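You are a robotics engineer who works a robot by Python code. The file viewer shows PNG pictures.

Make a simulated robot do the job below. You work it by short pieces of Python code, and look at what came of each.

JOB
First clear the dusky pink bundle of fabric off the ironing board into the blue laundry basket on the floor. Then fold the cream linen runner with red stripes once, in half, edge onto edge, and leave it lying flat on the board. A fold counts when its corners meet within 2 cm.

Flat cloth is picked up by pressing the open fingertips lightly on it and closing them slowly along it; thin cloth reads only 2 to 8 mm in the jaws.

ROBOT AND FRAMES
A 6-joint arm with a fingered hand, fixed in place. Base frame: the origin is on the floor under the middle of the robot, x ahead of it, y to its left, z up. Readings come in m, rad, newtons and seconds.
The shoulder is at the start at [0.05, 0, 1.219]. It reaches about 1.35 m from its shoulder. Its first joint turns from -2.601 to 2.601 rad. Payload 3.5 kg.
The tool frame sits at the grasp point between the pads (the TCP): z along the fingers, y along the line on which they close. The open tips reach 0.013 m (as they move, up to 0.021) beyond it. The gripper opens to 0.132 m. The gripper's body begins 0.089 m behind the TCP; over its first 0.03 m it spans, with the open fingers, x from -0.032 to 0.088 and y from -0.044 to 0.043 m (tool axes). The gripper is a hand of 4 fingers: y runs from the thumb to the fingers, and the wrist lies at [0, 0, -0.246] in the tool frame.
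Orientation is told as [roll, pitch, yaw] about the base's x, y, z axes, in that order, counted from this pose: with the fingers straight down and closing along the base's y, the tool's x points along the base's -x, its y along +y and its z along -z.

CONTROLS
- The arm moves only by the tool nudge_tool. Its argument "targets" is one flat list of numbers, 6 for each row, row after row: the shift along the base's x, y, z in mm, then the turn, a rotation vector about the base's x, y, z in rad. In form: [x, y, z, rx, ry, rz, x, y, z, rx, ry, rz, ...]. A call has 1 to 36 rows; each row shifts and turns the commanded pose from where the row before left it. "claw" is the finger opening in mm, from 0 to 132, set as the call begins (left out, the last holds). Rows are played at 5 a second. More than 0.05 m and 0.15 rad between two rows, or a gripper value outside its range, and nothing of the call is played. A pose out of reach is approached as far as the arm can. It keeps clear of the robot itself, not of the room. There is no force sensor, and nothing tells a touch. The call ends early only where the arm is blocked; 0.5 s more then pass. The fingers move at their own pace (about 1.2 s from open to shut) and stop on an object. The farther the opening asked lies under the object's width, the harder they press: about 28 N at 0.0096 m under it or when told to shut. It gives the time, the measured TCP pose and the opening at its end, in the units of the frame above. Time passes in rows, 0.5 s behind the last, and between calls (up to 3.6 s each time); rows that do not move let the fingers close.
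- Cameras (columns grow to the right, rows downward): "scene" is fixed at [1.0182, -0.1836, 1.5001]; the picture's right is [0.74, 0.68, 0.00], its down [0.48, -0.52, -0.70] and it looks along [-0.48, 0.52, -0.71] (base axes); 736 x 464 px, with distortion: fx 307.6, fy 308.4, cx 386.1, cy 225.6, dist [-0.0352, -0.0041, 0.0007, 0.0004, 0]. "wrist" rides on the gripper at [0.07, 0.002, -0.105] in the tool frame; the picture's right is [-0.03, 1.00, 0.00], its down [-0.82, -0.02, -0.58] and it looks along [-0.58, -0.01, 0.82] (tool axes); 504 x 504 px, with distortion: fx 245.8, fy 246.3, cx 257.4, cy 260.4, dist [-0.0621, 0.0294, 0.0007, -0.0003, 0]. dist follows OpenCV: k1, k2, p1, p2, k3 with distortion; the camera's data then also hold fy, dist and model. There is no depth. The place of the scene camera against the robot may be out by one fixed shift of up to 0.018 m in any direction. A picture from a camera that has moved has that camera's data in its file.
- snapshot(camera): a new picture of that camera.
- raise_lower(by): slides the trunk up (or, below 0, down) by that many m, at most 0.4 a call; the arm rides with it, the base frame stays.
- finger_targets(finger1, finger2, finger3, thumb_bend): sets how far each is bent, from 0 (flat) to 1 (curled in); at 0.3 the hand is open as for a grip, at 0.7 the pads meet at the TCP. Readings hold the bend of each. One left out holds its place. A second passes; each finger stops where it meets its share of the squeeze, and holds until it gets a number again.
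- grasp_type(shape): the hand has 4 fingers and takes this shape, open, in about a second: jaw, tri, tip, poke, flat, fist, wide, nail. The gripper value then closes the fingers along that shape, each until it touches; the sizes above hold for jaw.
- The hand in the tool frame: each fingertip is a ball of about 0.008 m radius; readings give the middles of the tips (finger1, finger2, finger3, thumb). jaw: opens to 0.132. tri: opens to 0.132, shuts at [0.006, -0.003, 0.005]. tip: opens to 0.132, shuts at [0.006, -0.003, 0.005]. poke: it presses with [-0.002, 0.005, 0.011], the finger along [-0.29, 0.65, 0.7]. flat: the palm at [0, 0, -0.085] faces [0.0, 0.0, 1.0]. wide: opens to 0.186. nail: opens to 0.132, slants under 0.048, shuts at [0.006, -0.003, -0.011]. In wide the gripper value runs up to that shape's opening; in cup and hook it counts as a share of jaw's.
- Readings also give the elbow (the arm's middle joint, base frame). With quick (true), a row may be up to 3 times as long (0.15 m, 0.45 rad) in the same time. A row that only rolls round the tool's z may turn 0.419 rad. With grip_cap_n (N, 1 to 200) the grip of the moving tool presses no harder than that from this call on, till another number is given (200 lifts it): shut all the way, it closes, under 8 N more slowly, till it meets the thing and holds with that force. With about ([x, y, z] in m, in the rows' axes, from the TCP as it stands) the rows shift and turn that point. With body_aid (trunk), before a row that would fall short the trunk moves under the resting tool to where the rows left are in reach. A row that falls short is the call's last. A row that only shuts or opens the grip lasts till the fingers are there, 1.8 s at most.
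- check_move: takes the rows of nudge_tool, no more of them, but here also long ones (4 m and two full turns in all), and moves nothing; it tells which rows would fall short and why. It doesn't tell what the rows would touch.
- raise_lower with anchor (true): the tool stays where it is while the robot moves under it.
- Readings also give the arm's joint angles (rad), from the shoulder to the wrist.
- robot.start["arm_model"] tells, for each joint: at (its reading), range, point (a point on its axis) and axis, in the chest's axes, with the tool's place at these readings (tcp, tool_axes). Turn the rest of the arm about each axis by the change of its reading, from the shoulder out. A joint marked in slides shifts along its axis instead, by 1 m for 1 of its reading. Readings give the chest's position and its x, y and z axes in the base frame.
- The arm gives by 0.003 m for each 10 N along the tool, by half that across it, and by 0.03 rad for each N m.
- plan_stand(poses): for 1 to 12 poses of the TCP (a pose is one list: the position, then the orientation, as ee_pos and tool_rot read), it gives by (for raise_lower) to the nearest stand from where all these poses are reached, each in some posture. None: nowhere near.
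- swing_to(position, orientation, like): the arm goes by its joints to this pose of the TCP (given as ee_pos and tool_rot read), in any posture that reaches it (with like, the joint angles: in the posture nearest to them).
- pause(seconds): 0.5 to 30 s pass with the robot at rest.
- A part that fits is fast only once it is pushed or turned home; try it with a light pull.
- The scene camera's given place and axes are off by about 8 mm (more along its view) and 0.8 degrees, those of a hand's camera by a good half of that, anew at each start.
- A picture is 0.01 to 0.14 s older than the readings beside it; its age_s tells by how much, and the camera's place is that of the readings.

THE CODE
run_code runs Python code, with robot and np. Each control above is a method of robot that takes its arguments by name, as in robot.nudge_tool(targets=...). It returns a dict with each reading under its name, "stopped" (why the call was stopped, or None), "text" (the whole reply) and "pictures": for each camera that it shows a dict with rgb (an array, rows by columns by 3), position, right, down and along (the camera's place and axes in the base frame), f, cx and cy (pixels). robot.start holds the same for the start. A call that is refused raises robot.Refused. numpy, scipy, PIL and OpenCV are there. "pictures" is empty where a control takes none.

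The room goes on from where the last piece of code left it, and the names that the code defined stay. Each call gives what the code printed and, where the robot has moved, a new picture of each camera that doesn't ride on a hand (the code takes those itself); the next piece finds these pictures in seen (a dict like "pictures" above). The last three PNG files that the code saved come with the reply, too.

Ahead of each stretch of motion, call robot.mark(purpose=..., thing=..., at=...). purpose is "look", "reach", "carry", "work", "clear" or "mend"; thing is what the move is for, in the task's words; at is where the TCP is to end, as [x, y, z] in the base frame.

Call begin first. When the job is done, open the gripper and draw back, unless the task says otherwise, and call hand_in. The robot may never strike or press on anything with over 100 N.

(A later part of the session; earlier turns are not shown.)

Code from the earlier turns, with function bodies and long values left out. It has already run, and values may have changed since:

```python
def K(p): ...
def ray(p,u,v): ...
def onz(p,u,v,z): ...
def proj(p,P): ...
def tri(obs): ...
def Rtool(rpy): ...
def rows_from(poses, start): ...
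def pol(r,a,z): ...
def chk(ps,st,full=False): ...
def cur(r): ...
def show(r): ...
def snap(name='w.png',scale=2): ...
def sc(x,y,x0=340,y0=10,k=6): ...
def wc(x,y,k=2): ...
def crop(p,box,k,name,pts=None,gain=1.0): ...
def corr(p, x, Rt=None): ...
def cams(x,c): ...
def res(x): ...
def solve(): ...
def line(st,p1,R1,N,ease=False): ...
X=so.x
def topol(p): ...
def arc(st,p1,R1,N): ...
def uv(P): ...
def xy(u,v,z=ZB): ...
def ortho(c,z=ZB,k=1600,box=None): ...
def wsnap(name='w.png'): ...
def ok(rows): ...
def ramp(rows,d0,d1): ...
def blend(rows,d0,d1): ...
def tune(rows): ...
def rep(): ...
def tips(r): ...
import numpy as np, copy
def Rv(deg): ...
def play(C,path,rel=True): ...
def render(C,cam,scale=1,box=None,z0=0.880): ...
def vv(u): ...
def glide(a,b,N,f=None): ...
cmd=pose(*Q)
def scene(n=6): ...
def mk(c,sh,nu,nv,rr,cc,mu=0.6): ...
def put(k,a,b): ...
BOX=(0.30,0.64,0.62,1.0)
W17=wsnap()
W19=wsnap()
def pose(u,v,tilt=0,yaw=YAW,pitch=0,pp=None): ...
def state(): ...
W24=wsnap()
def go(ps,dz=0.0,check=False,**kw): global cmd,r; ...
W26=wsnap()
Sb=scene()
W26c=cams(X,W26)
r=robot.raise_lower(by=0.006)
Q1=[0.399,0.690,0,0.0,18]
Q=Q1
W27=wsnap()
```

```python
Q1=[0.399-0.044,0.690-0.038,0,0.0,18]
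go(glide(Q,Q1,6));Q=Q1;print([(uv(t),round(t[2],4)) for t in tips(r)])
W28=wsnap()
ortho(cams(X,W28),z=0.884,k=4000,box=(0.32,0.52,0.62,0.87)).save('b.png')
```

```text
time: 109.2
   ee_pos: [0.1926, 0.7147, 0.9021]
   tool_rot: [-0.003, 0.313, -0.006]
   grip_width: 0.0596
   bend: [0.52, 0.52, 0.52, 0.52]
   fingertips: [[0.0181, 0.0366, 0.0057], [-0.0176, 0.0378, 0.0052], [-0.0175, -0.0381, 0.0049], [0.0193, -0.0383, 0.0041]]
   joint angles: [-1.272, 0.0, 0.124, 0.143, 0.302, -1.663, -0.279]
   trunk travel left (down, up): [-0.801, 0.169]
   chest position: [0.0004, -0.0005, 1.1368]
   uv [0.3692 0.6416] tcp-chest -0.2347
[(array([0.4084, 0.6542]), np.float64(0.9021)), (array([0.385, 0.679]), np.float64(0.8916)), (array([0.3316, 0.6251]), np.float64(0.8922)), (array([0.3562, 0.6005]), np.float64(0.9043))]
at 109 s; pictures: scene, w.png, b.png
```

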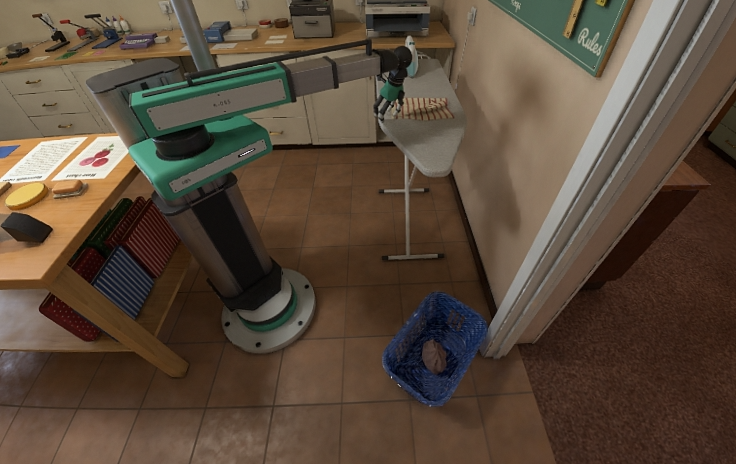

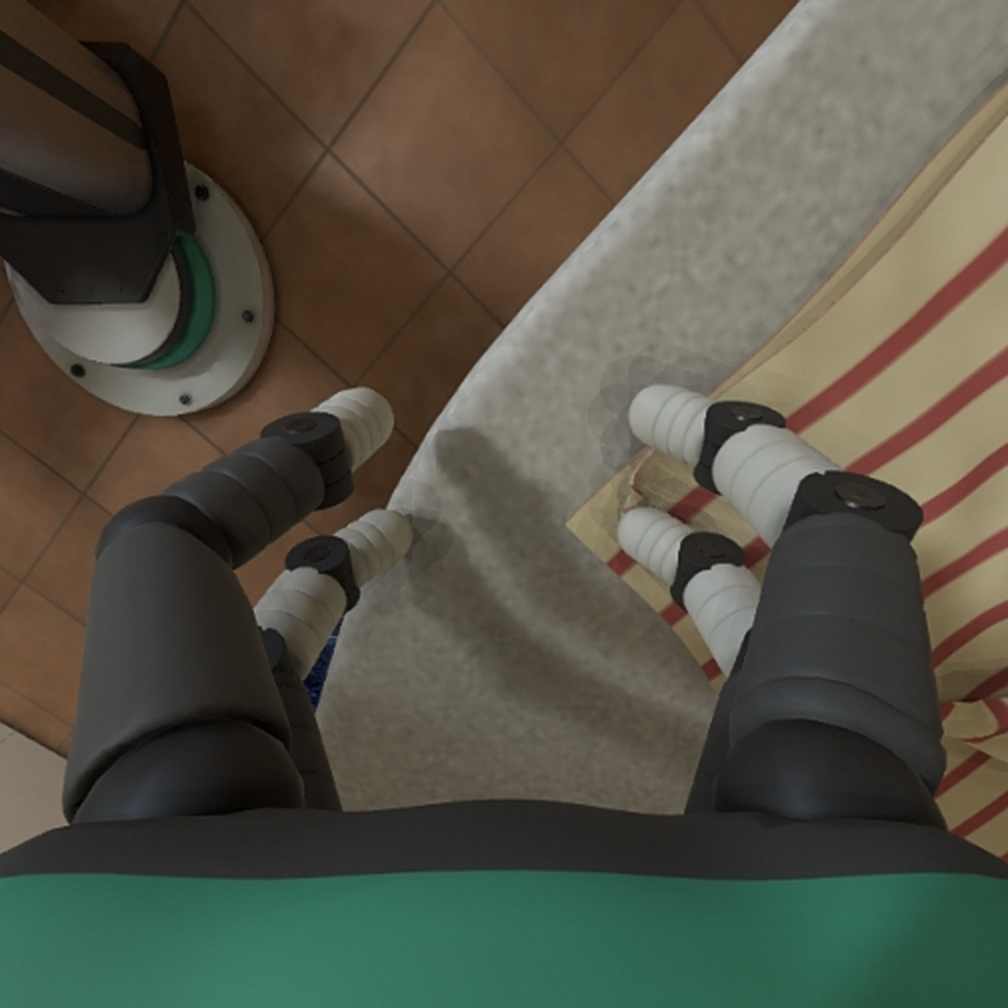

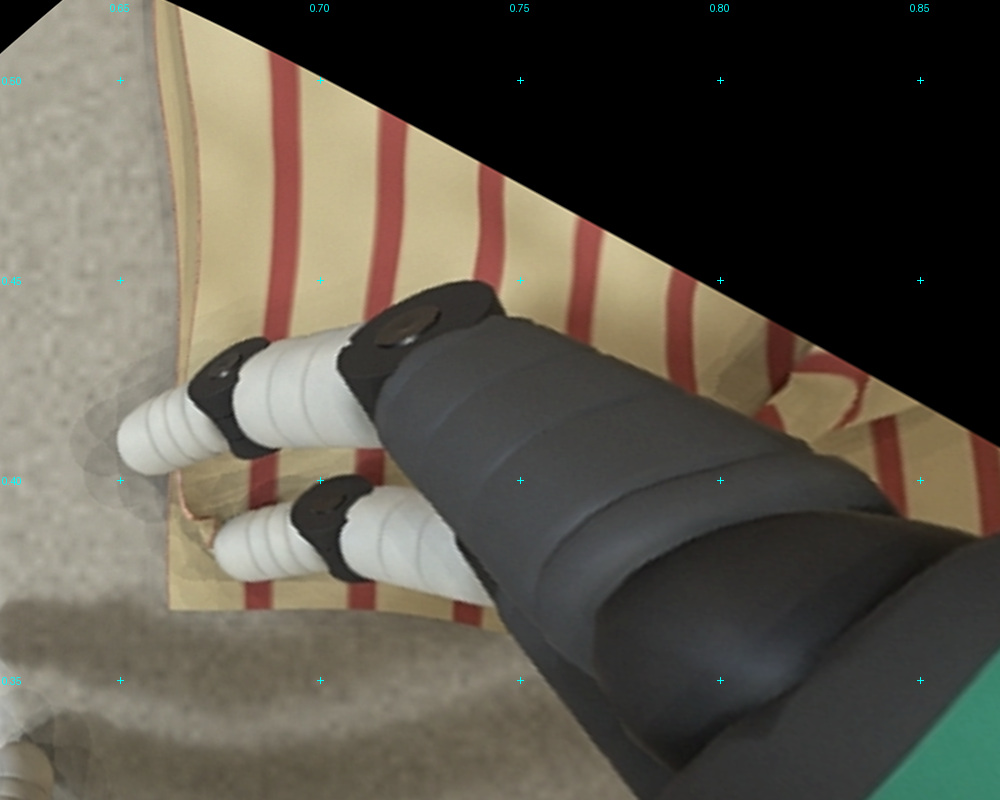

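```python
crop(W28,(280,210,380,310),10,'a.png',None,1.4)
Q1=[Q[0]-0.016,Q[1]-0.010,0,0.0,18]
go(glide(Q,Q1,2));Q=Q1;print([(uv(t),round(t[2],4)) for t in tips(r)])
W29=wsnap()
crop(W29,(280,210,380,310),10,'b.png',None,1.4)
```

```text
time: 110.0
   ee_pos: [0.1969, 0.6955, 0.9018]
   tool_rot: [-0.005, 0.313, -0.006]
   grip_width: 0.0596
   bend: [0.52, 0.52, 0.52, 0.52]
   fingertips: [[0.0181, 0.0366, 0.0057], [-0.0176, 0.0378, 0.0052], [-0.0175, -0.0381, 0.0049], [0.0193, -0.0383, 0.0041]]
   joint angles: [-1.26, 0.0, 0.117, 0.134, 0.3, -1.667, -0.291]
   trunk travel left (down, up): [-0.801, 0.169]
   chest position: [0.0004, -0.0005, 1.1368]
   uv [0.3526 0.631 ] tcp-chest -0.235
[(array([0.3918, 0.6437]), np.float64(0.9018)), (array([0.3684, 0.6685]), np.float64(0.8913)), (array([0.315 , 0.6146]), np.float64(0.8919)), (array([0.3395, 0.59  ]), np.float64(0.904))]
at 110 s; pictures: scene, a.png, w.png, b.png
```

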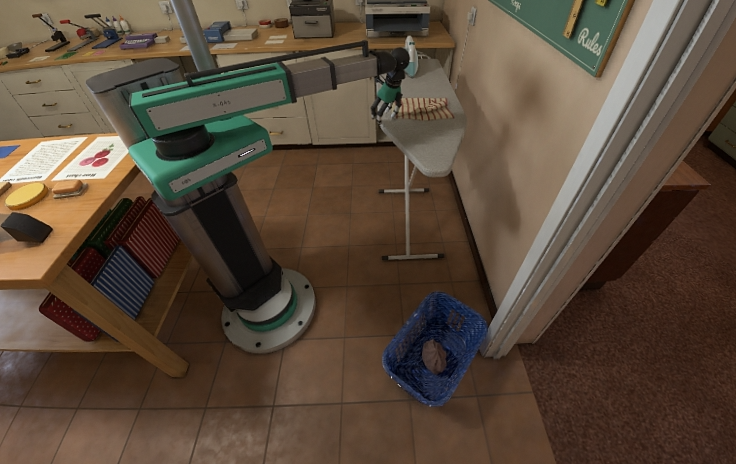

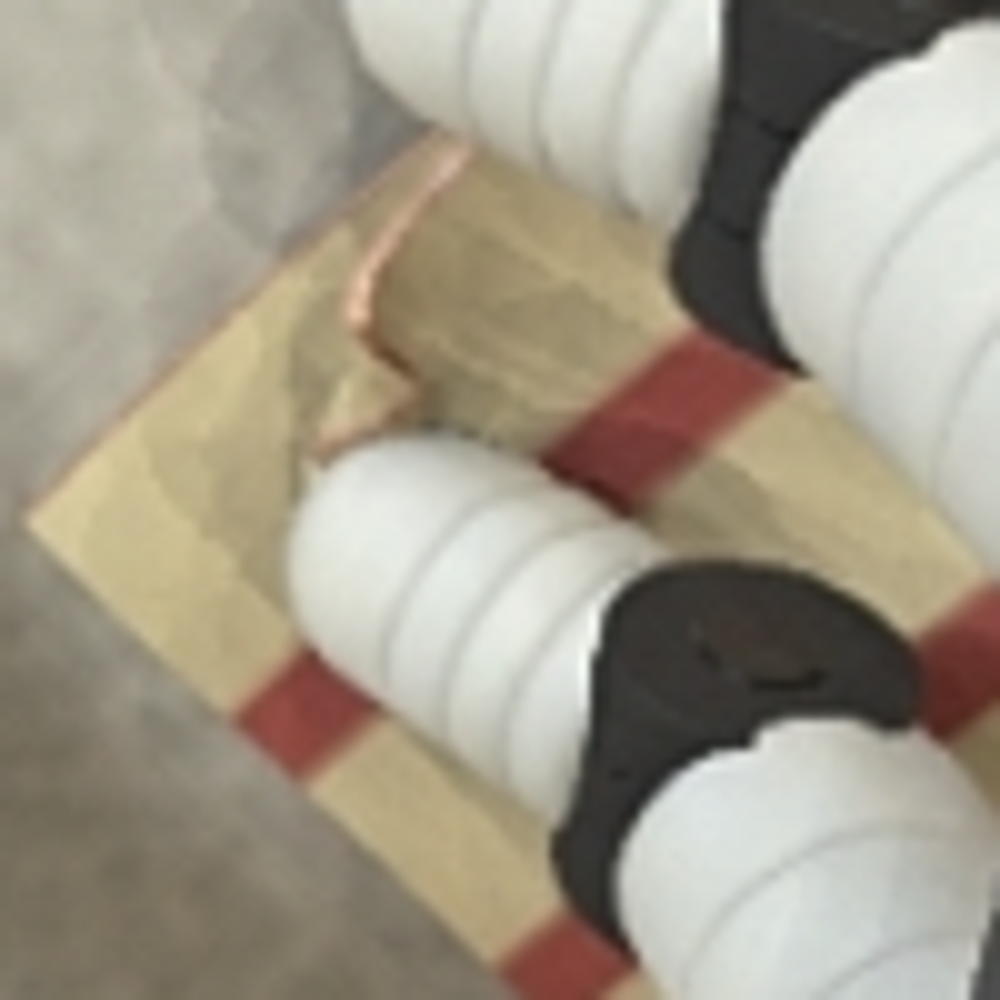

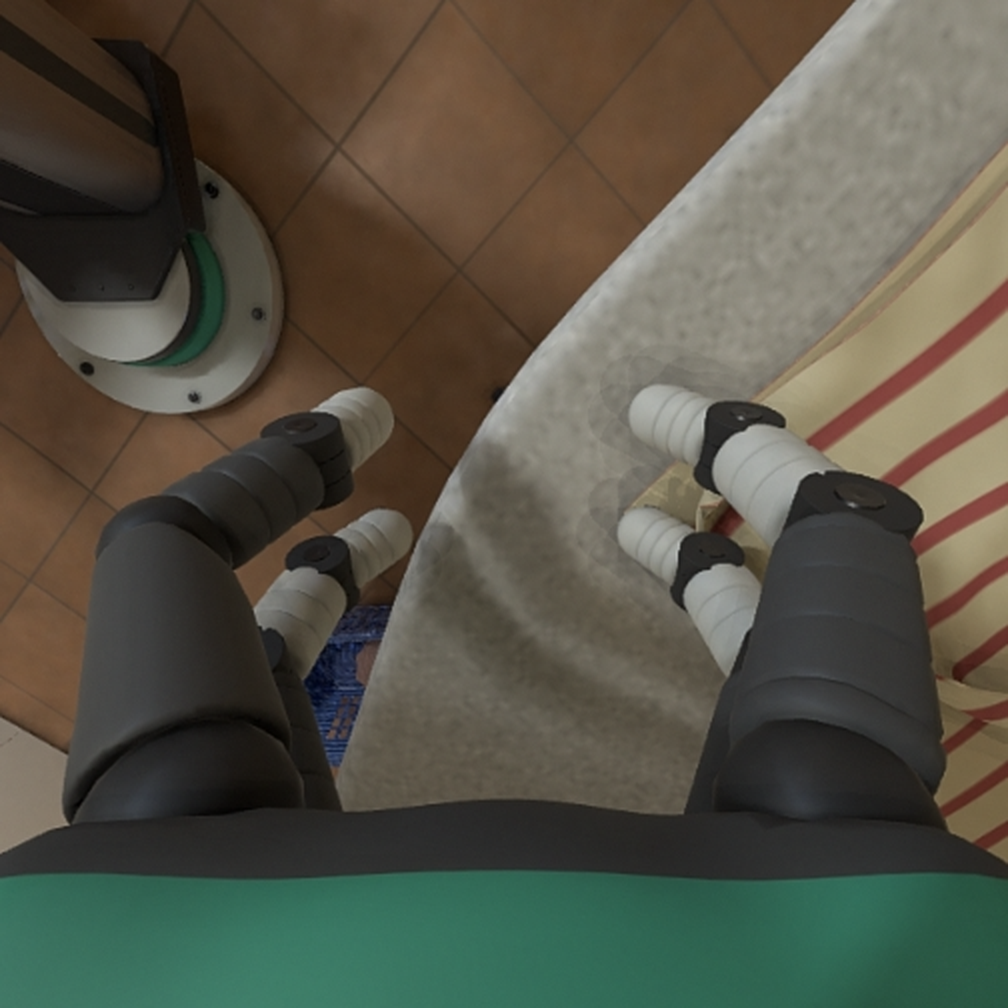

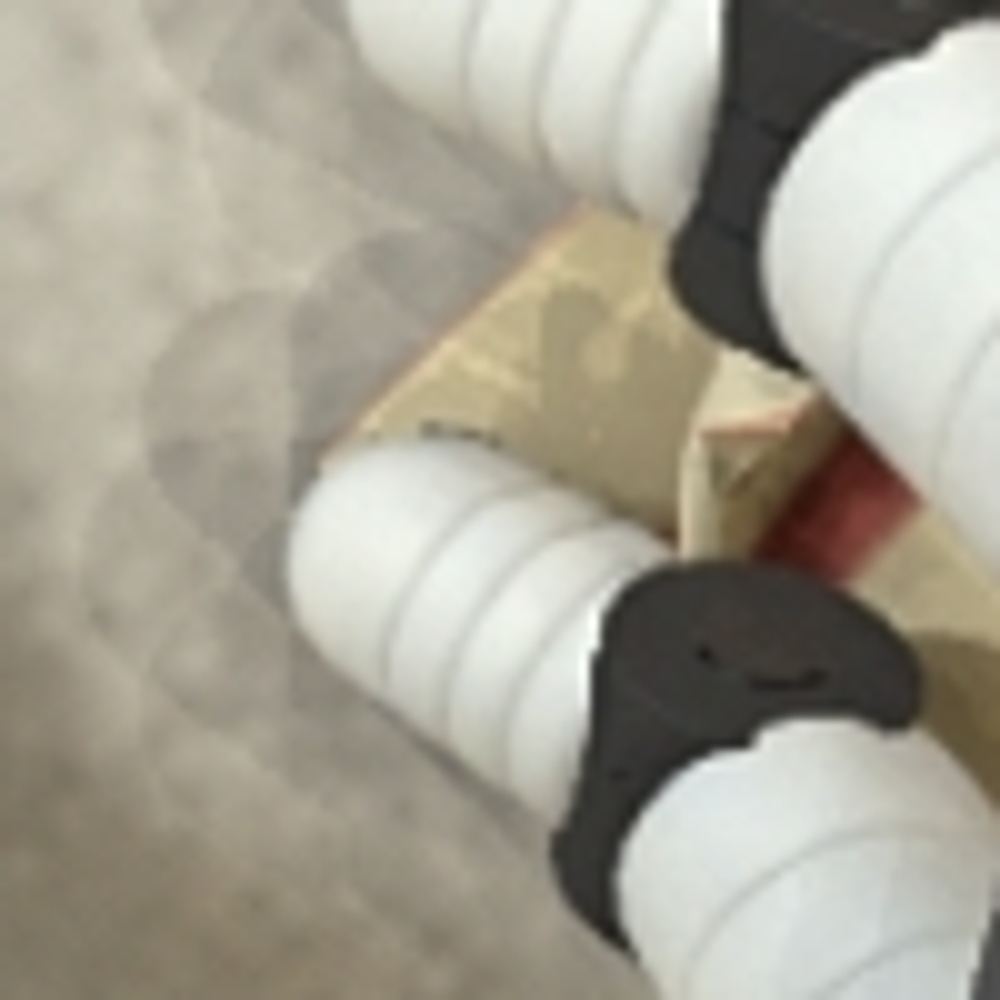

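```python
robot.mark(purpose='mend',thing='right corner of the cream linen runner',at=[float(x) for x in xy(0.50,0.855,0.902)])
r=robot.raise_lower(by=0.045)
Q1=[0.405,0.735,0,0.45,18]
go(glide(Q,Q1,5),claw=27);Q=Q1
W30=wsnap()
ortho(cams(X,W30),z=0.884,k=2600,box=BOX).save('b.png')
Sb=scene();crop(Sb,(384,68,460,126),15,'a.png',None,1.3)
```

```text
time: 112.6
   ee_pos: [0.2179, 0.8031, 0.9472]
   tool_rot: [-0.007, 0.316, 0.447]
   grip_width: 0.0264
   bend: [0.63, 0.63, 0.62, 0.62]
   fingertips: [[0.0176, 0.0196, 0.0042], [-0.0182, 0.0202, 0.0048], [-0.0184, -0.0206, 0.0052], [0.0193, -0.0216, 0.0054]]
   joint angles: [-1.297, 0.0, 0.187, 0.204, 0.237, -1.78, -0.695]
   trunk travel left (down, up): [-0.846, 0.124]
   chest position: [-0.0004, 0.0001, 1.1811]
   uv [0.4138 0.7219] tcp-chest -0.2339
at 113 s; pictures: scene, w.png, b.png, a.png
```

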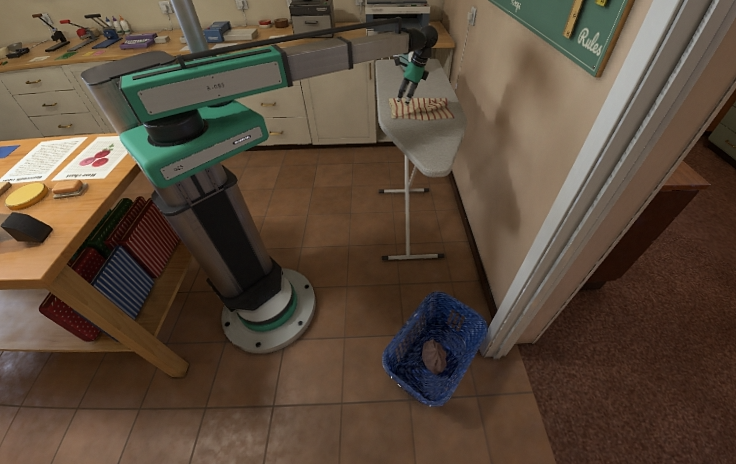

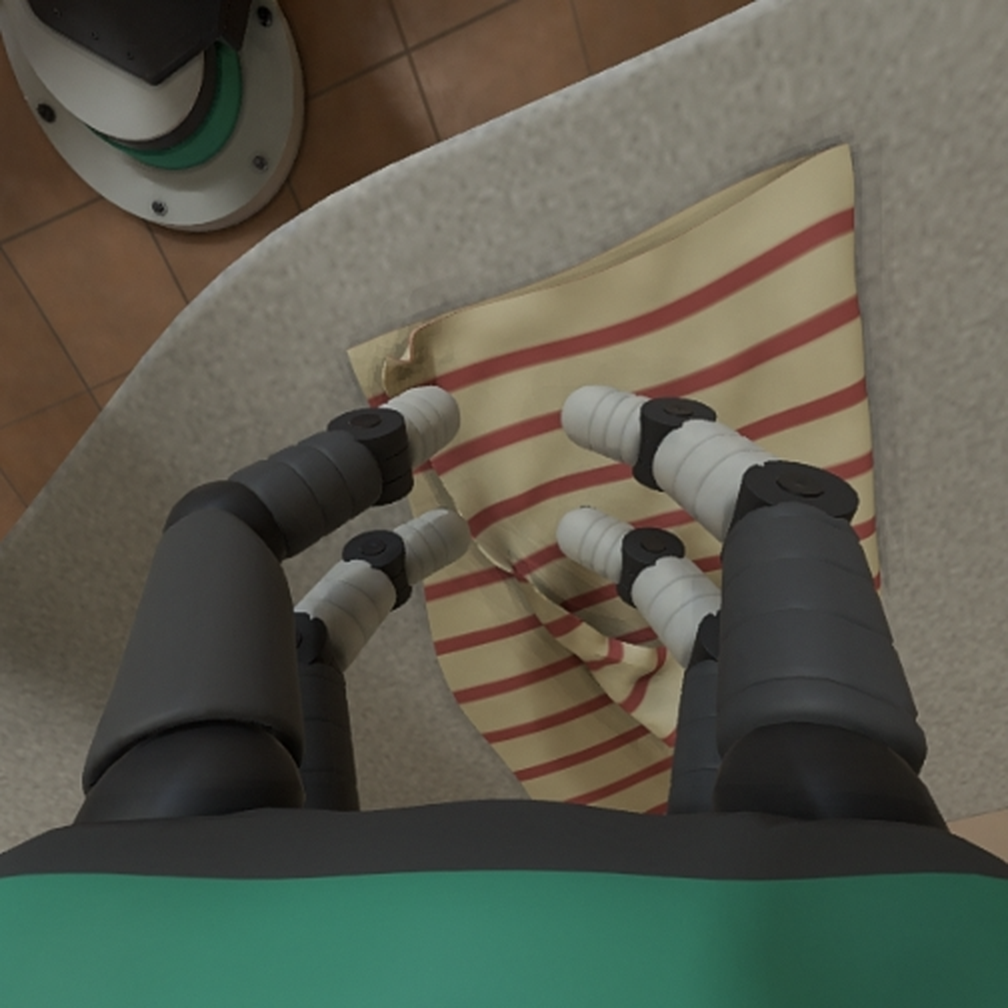

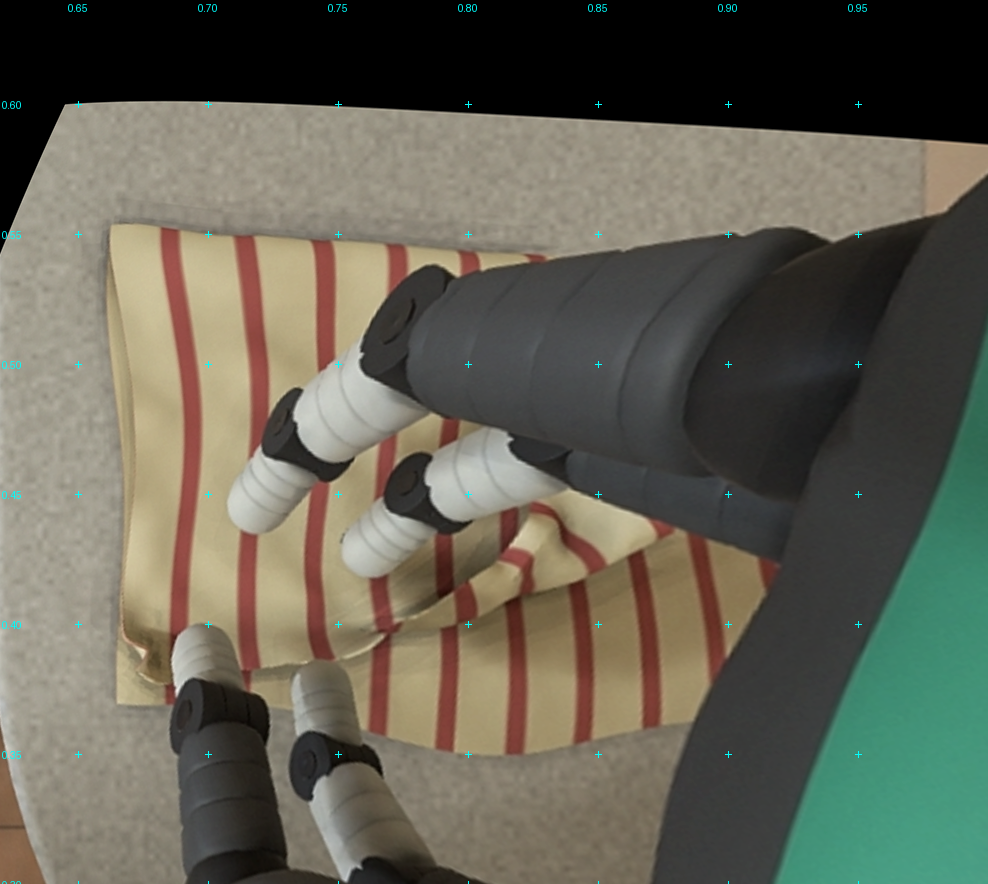

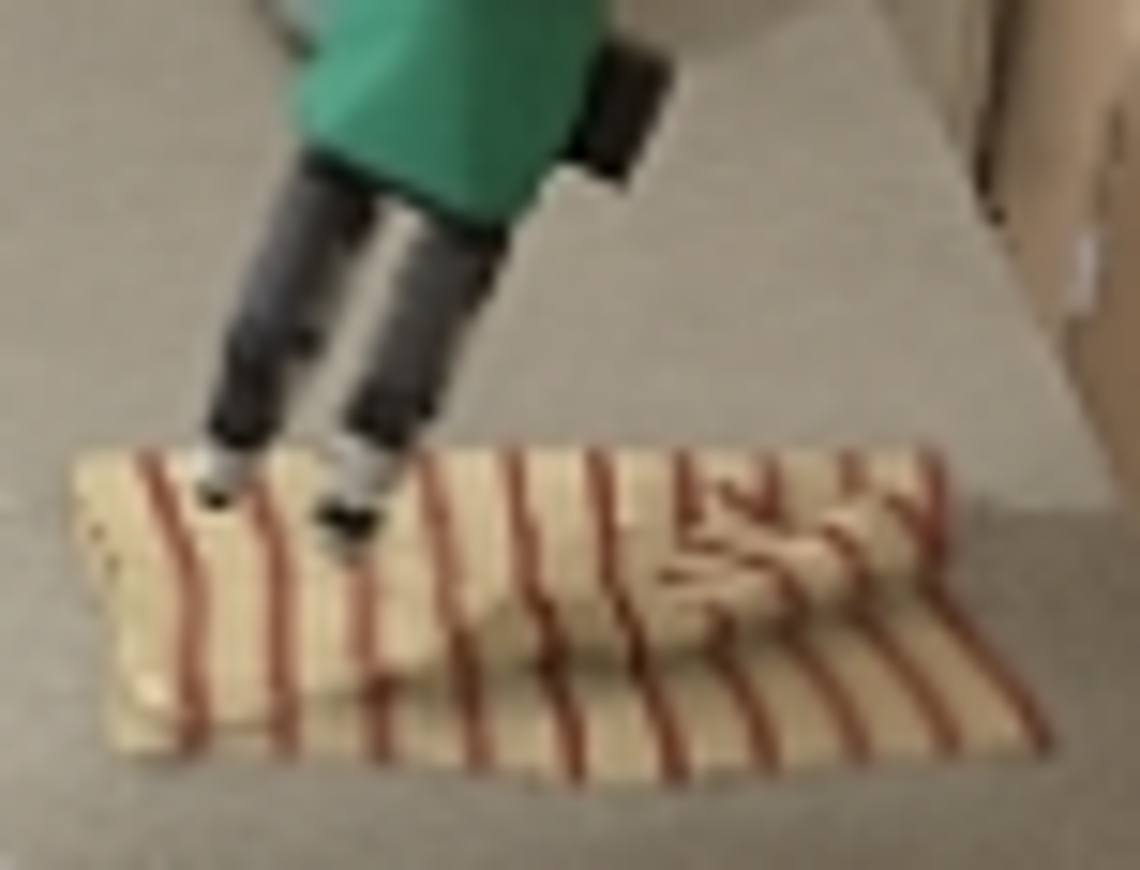

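```python
crop(W30,(160,140,240,220),12,'c.png',None,1.3)
Q1=[0.503,0.867,0,1.0,18]
go(glide(Q,Q1,7));Q=Q1
W31=wsnap()
ortho(cams(X,W31),z=0.888,k=2600,box=BOX).save('b.png')
```

```text
time: 114.5
   ee_pos: [0.2481, 0.9579, 0.9476]
   tool_rot: [-0.004, 0.319, 0.991]
   grip_width: 0.0265
   bend: [0.62, 0.62, 0.62, 0.62]
   fingertips: [[0.0173, 0.0214, 0.0049], [-0.0182, 0.0202, 0.0048], [-0.0184, -0.0206, 0.0052], [0.0193, -0.0216, 0.0054]]
   joint angles: [-1.342, 0.0, 0.278, 0.293, 0.108, -1.871, -1.206]
   trunk travel left (down, up): [-0.846, 0.124]
   chest position: [-0.0004, 0.0002, 1.1811]
   uv [0.5019 0.8528] tcp-chest -0.2335
at 114 s; pictures: scene, c.png, w.png, b.png
```

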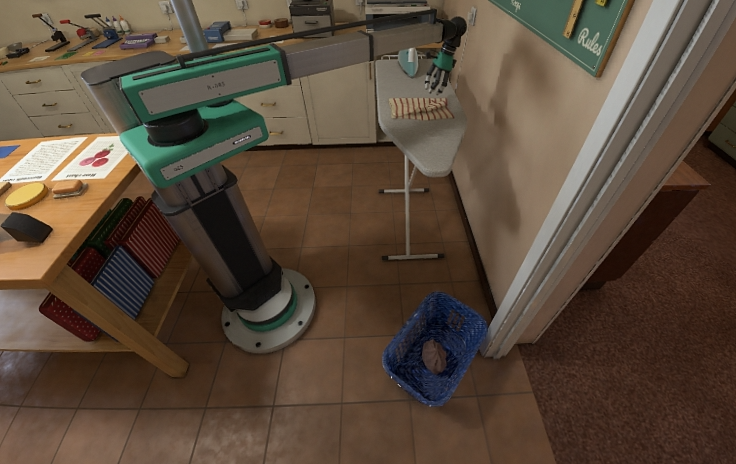

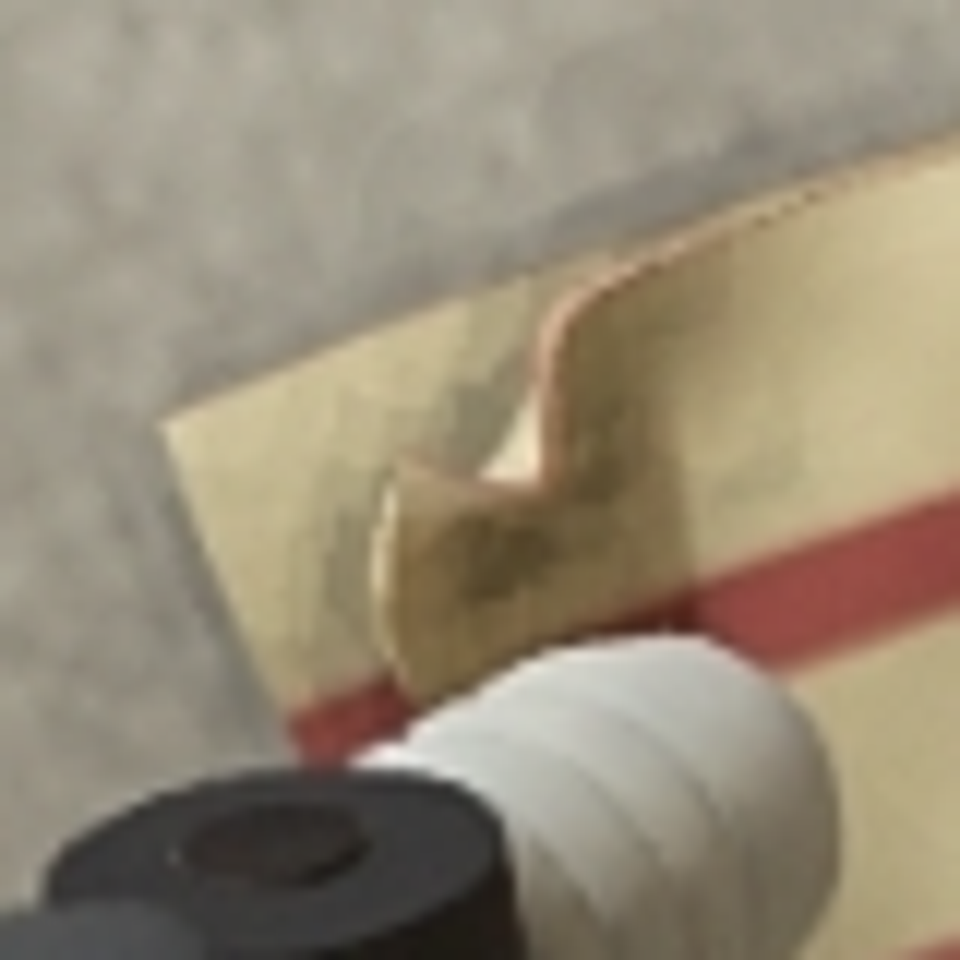

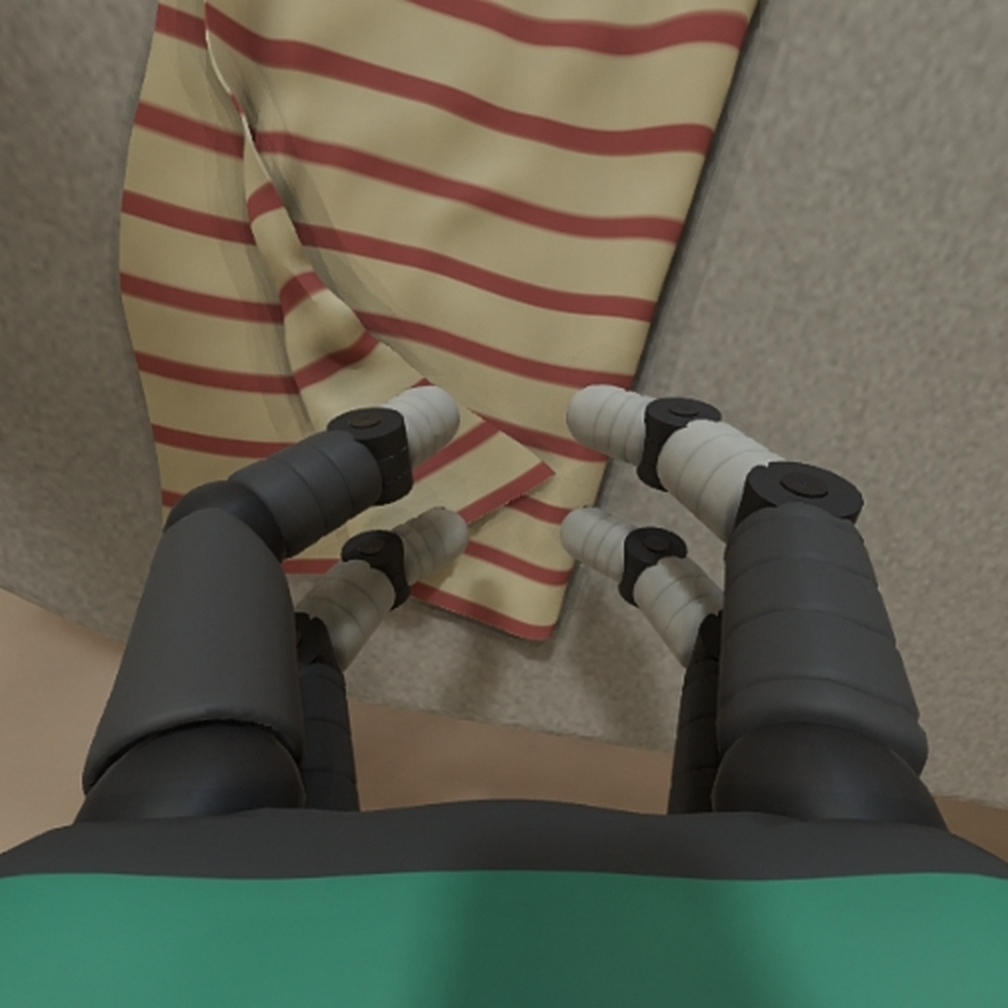

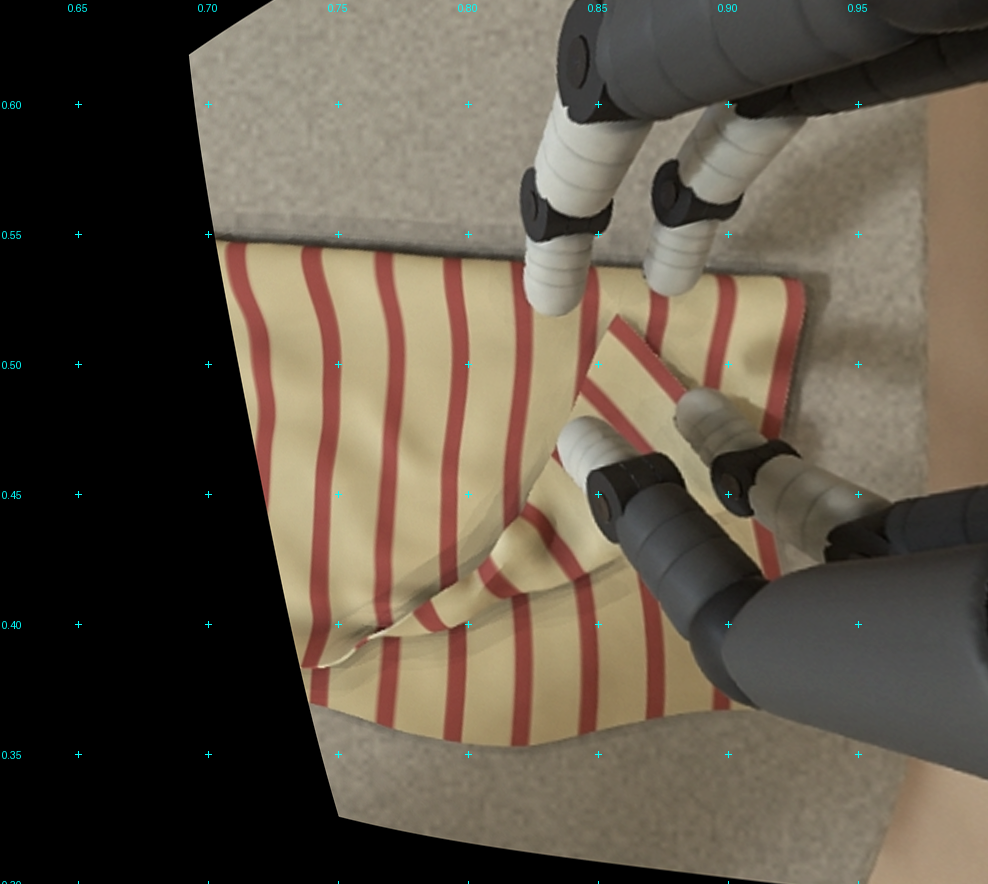

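```python
W24c,W31c=cams(X,W24),cams(X,W31)
P_,e=tri([(W24c,*wc(852,512)),(W26c,*wc(914,527)),(W31c,*wc(555,473))]);print(uv(P_),P_[2],e)
P_,e=tri([(W26c,*wc(914,527)),(W31c,*wc(555,473))]);print(uv(P_),P_[2],e)
P_,e=tri([(W26c,*wc(969,588)),(W31c,*wc(548,638))]);print('fold right',uv(P_),P_[2],e)
W30c=cams(X,W30);W27c=cams(X,W27)
P_,e=tri([(W26c,*wc(760,68)),(W30c,*wc(847,145))]);print('fold left',uv(P_),P_[2],e)
P_,e=tri([(cams(X,W29),*sc(702,432,280,210,10)),(W30c,*sc(400,460,160,140,12))]);print('FL tip',uv(P_),P_[2],e, 'NL',uv(onz(W30c,*sc(160,425,160,140,12),0.881)))
crop(W31,(180,170,330,330),7,'a.png',None,1.3);crop(W26,(400,230,504,360),8,'b.png',None,1.3)
```

```text
[0.5194 0.8558] 0.8936880140199143 [array([-0.8,  1.5]), array([ 0.4, -0.6]), array([ 1.2, -0.3])]
[0.5187 0.8562] 0.8935669764294204 [array([-0.1,  0.1]), array([ 0.1, -0. ])]
fold right [0.5302 0.9239] 0.8952416941460002 [array([ 0.2, -0.5]), array([-0.7,  0.2])]
fold left [0.5518 0.6637] 0.8857392018435059 [array([ 0.2, -0.6]), array([-0.4,  0.5])]
FL tip [0.3851 0.6735] 0.8955671093256644 [array([-0.1,  0.2]), array([ 0.1, -0.1])] NL [0.3683 0.6647]
at 114 s; pictures: a.png, b.png
```

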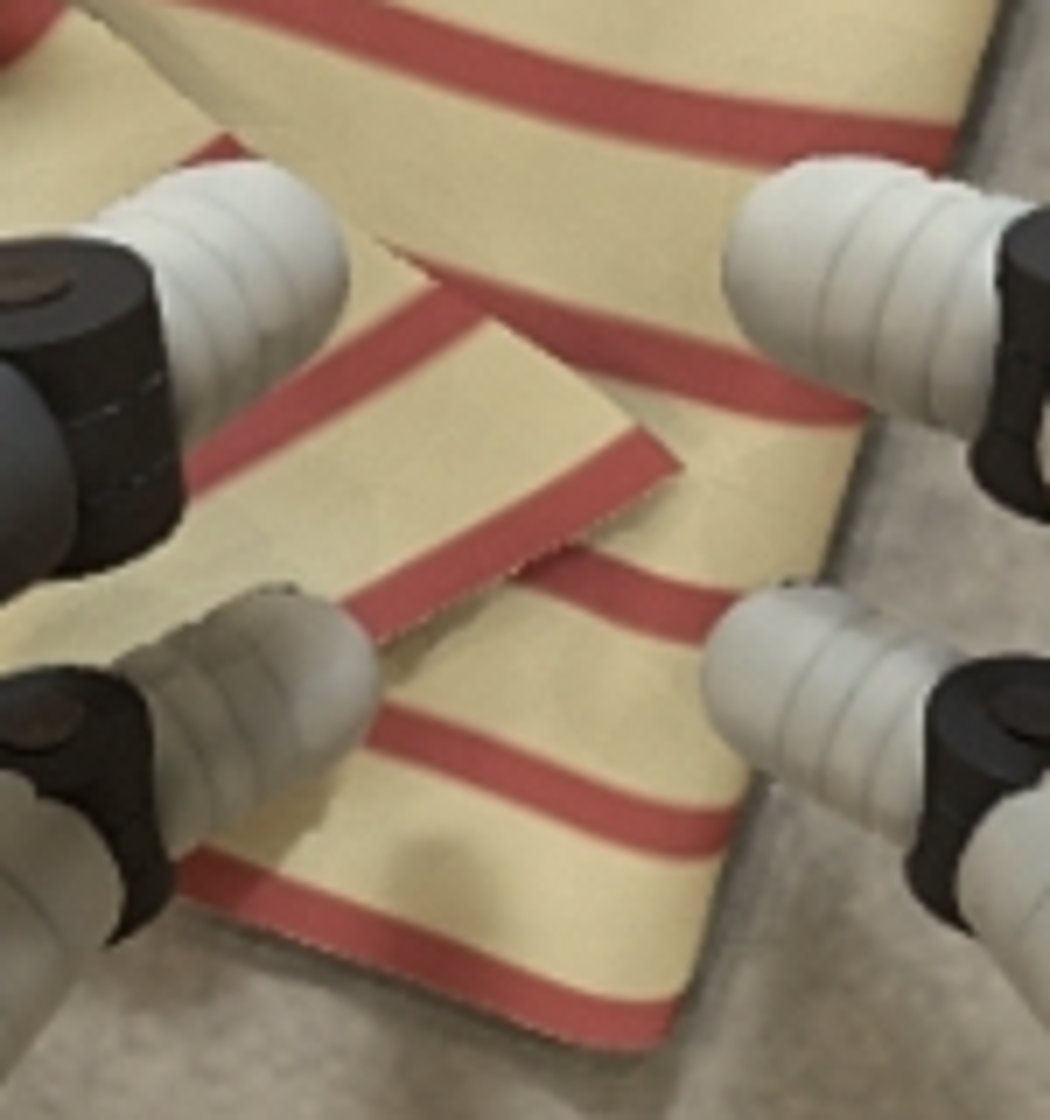

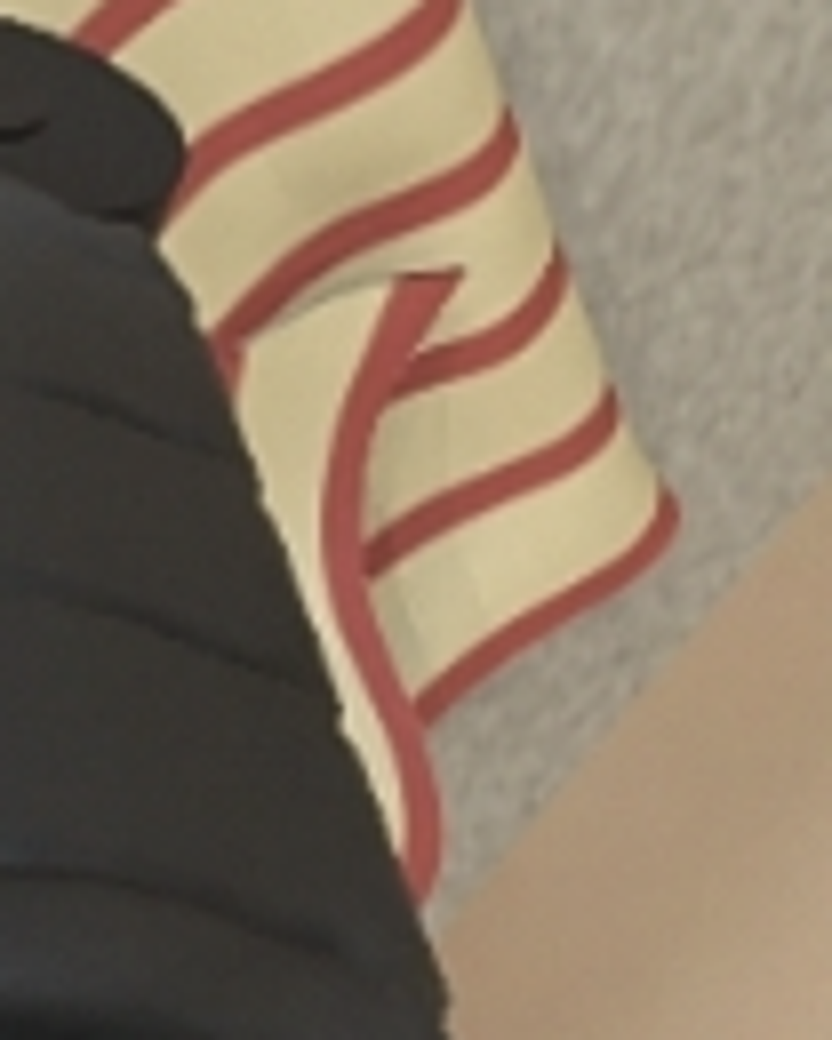

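```python
def curve3d(ca,pa,cb,pb):
    pb=np.array(pb);pb=np.concatenate([np.linspace(pb[i],pb[i+1],60) for i in range(len(pb)-1)])
    for a in pa:
        zs=np.arange(0.878,0.915,0.0005);Pz=np.array([onz(ca,*a,z) for z in zs]);q=proj(cb,Pz)
        d=np.linalg.norm(q[:,None]-pb[None],axis=2).min(1);k=d.argmin();print('  ',uv(Pz[k]),round(zs[k],4),round(d[k],1))
side26=[sc(*b,400,230,8) for b in [(462,270),(410,360),(375,430),(364,500),(368,570),(395,660),(428,740),(440,830),(425,905)]]
side31=[sc(*b,180,170,7) for b in [(683,465),(600,515),(520,570),(450,608),(380,645)]]
curve3d(W31c,side31,W26c,side26)
print(tri([(W26c,*sc(228,338,400,230,8)),(W31c,*sc(462,300,180,170,7))]))
print('second layer stripe 9')
curve3d(W31c,[sc(*b,180,170,7) for b in [(730,820),(680,832),(600,805),(500,770),(400,735)]],W26c,[sc(*b,400,230,8) for b in [(608,400),(590,435),(520,478),(440,515),(372,560)]])
W19c=cams(X,W19);W17c=cams(X,W17)
```

```text
[0.5184 0.856 ] 0.894 0.2
   [0.5111 0.8636] 0.8915 0.2
   [0.5039 0.8722] 0.8885 0.1
   [0.497  0.8778] 0.8895 0.2
   [0.4902 0.8824] 0.893 0.2
(array([0.2476, 0.9456, 0.8861]), [array([-0.6,  1.8]), array([ 2.2, -0.7])])
second layer stripe 9
   [0.5326 0.8949] 0.8935 4.4
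   [0.5273 0.897 ] 0.8945 0.2
   [0.5178 0.896 ] 0.8935 0.2
   [0.5062 0.8963] 0.888 0.1
   [0.4941 0.8949] 0.8865 2.1
at 114 s; pictures: none, as the robot has not moved
```

```python
off=state()[0]-np.array(Q[:2]);print(off)
Q1=[0.484-off[0],0.8615-off[1],4,0.95,18]
go(glide(Q,Q1,2));Q=Q1
r=robot.raise_lower(by=-0.0453);rep();print([(uv(t),round(t[2],4)) for t in tips(r)])
W32=wsnap()
```

```text
[0.002 0.001]
   time: 115.3
   ee_pos: [0.2582, 0.9396, 0.948]
   tool_rot: [0.074, 0.31, 0.976]
   grip_width: 0.0265
   bend: [0.62, 0.62, 0.62, 0.62]
   fingertips: [[0.0173, 0.0214, 0.0049], [-0.0182, 0.0202, 0.0048], [-0.0184, -0.0206, 0.0052], [0.0193, -0.0216, 0.0054]]
   joint angles: [-1.309, 0.0, 0.265, 0.281, 0.176, -1.838, -1.203]
   trunk travel left (down, up): [-0.846, 0.124]
   chest position: [-0.0001, 0.0001, 1.1822]
   uv [0.4818 0.847 ] tcp-chest -0.2342
   time: 116.4
   ee_pos: [0.2588, 0.9388, 0.9028]
   tool_rot: [0.07, 0.31, 0.965]
   grip_width: 0.0265
   bend: [0.62, 0.62, 0.62, 0.62]
   fingertips: [[0.0173, 0.0214, 0.0049], [-0.0182, 0.0202, 0.0048], [-0.0184, -0.0206, 0.0052], [0.0193, -0.0216, 0.0054]]
   joint angles: [-1.309, 0.0, 0.265, 0.281, 0.176, -1.836, -1.192]
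   trunk travel left (down, up): [-0.801, 0.169]
   chest position: [-0.0005, 0.0005, 1.1377]
   uv [0.4808 0.8468] tcp-chest -0.2349
[(array([0.499 , 0.8257]), np.float64(0.9048)), (array([0.5039, 0.8592]), np.float64(0.894)), (array([0.4637, 0.8657]), np.float64(0.8909)), (array([0.4563, 0.8305]), np.float64(0.9021))]
at 117 s; pictures: scene, w.png
```

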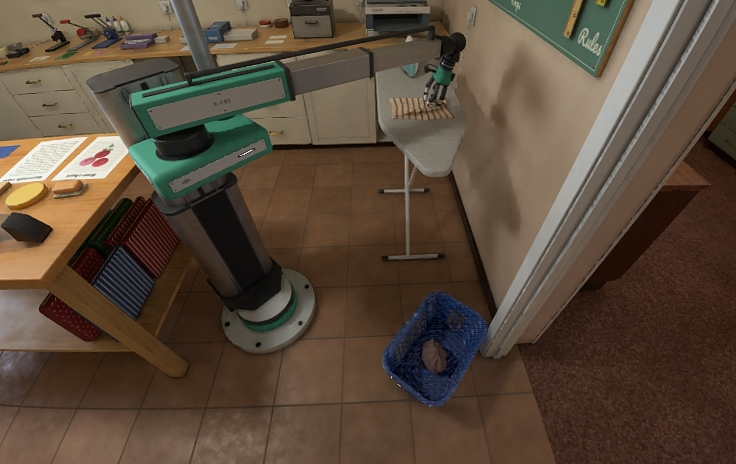

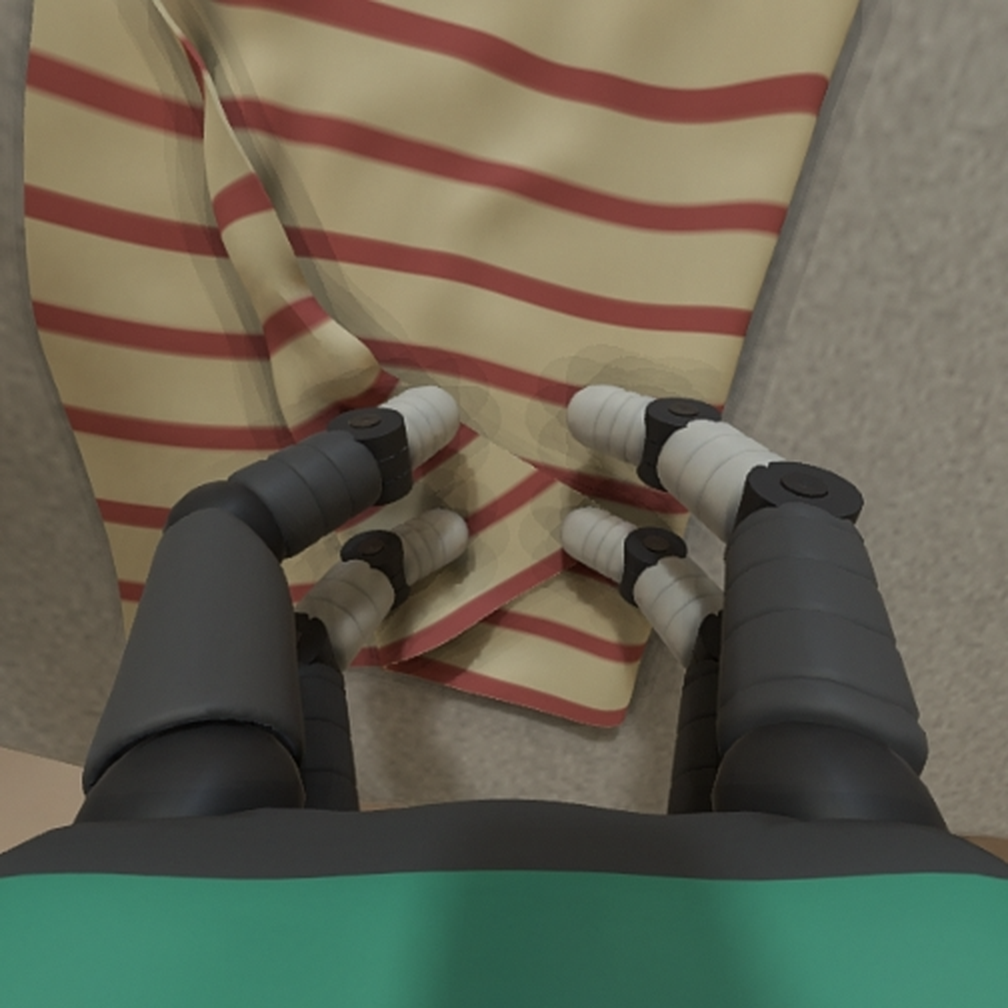

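```python
r=robot.raise_lower(by=-0.0012)
r=robot.nudge_tool(targets=[0]*6,claw=0,grip_cap_n=6);rep()
W33=wsnap('a.png')
robot.mark(purpose='work',thing='right corner of the cream linen runner',at=[float(x) for x in xy(0.385,0.895,0.91)])
r=robot.raise_lower(by=0.018);rep()
W34=wsnap()
```

```text
time: 119.0
   ee_pos: [0.2589, 0.9379, 0.9019]
   tool_rot: [0.069, 0.308, 0.966]
   grip_width: 0.0
   bend: [0.69, 0.72, 0.69, 0.7]
   fingertips: [[0.0178, 0.0084, 0.0083], [-0.0188, 0.0026, 0.0076], [-0.0182, -0.0088, 0.0063], [0.019, -0.0039, 0.0081]]
   joint angles: [-1.309, 0.0, 0.265, 0.281, 0.175, -1.836, -1.192]
   trunk travel left (down, up): [-0.8, 0.17]
   chest position: [-0.0005, 0.0003, 1.1354]
   uv [0.4801 0.8463] tcp-chest -0.2335
   time: 120.5
   ee_pos: [0.2593, 0.9384, 0.9179]
   tool_rot: [0.073, 0.311, 0.966]
   grip_width: 0.0
   bend: [0.7, 0.71, 0.7, 0.7]
   fingertips: [[0.018, 0.0066, 0.0069], [-0.0178, 0.004, 0.0058], [-0.0179, -0.0087, 0.0059], [0.0188, -0.0049, 0.0066]]
   joint angles: [-1.309, 0.0, 0.265, 0.281, 0.176, -1.838, -1.194]
   trunk travel left (down, up): [-0.818, 0.152]
   chest position: [0.0006, 0.0001, 1.1535]
   uv [0.4802 0.8469] tcp-chest -0.2356
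at 121 s; pictures: scene, a.png, w.png
```

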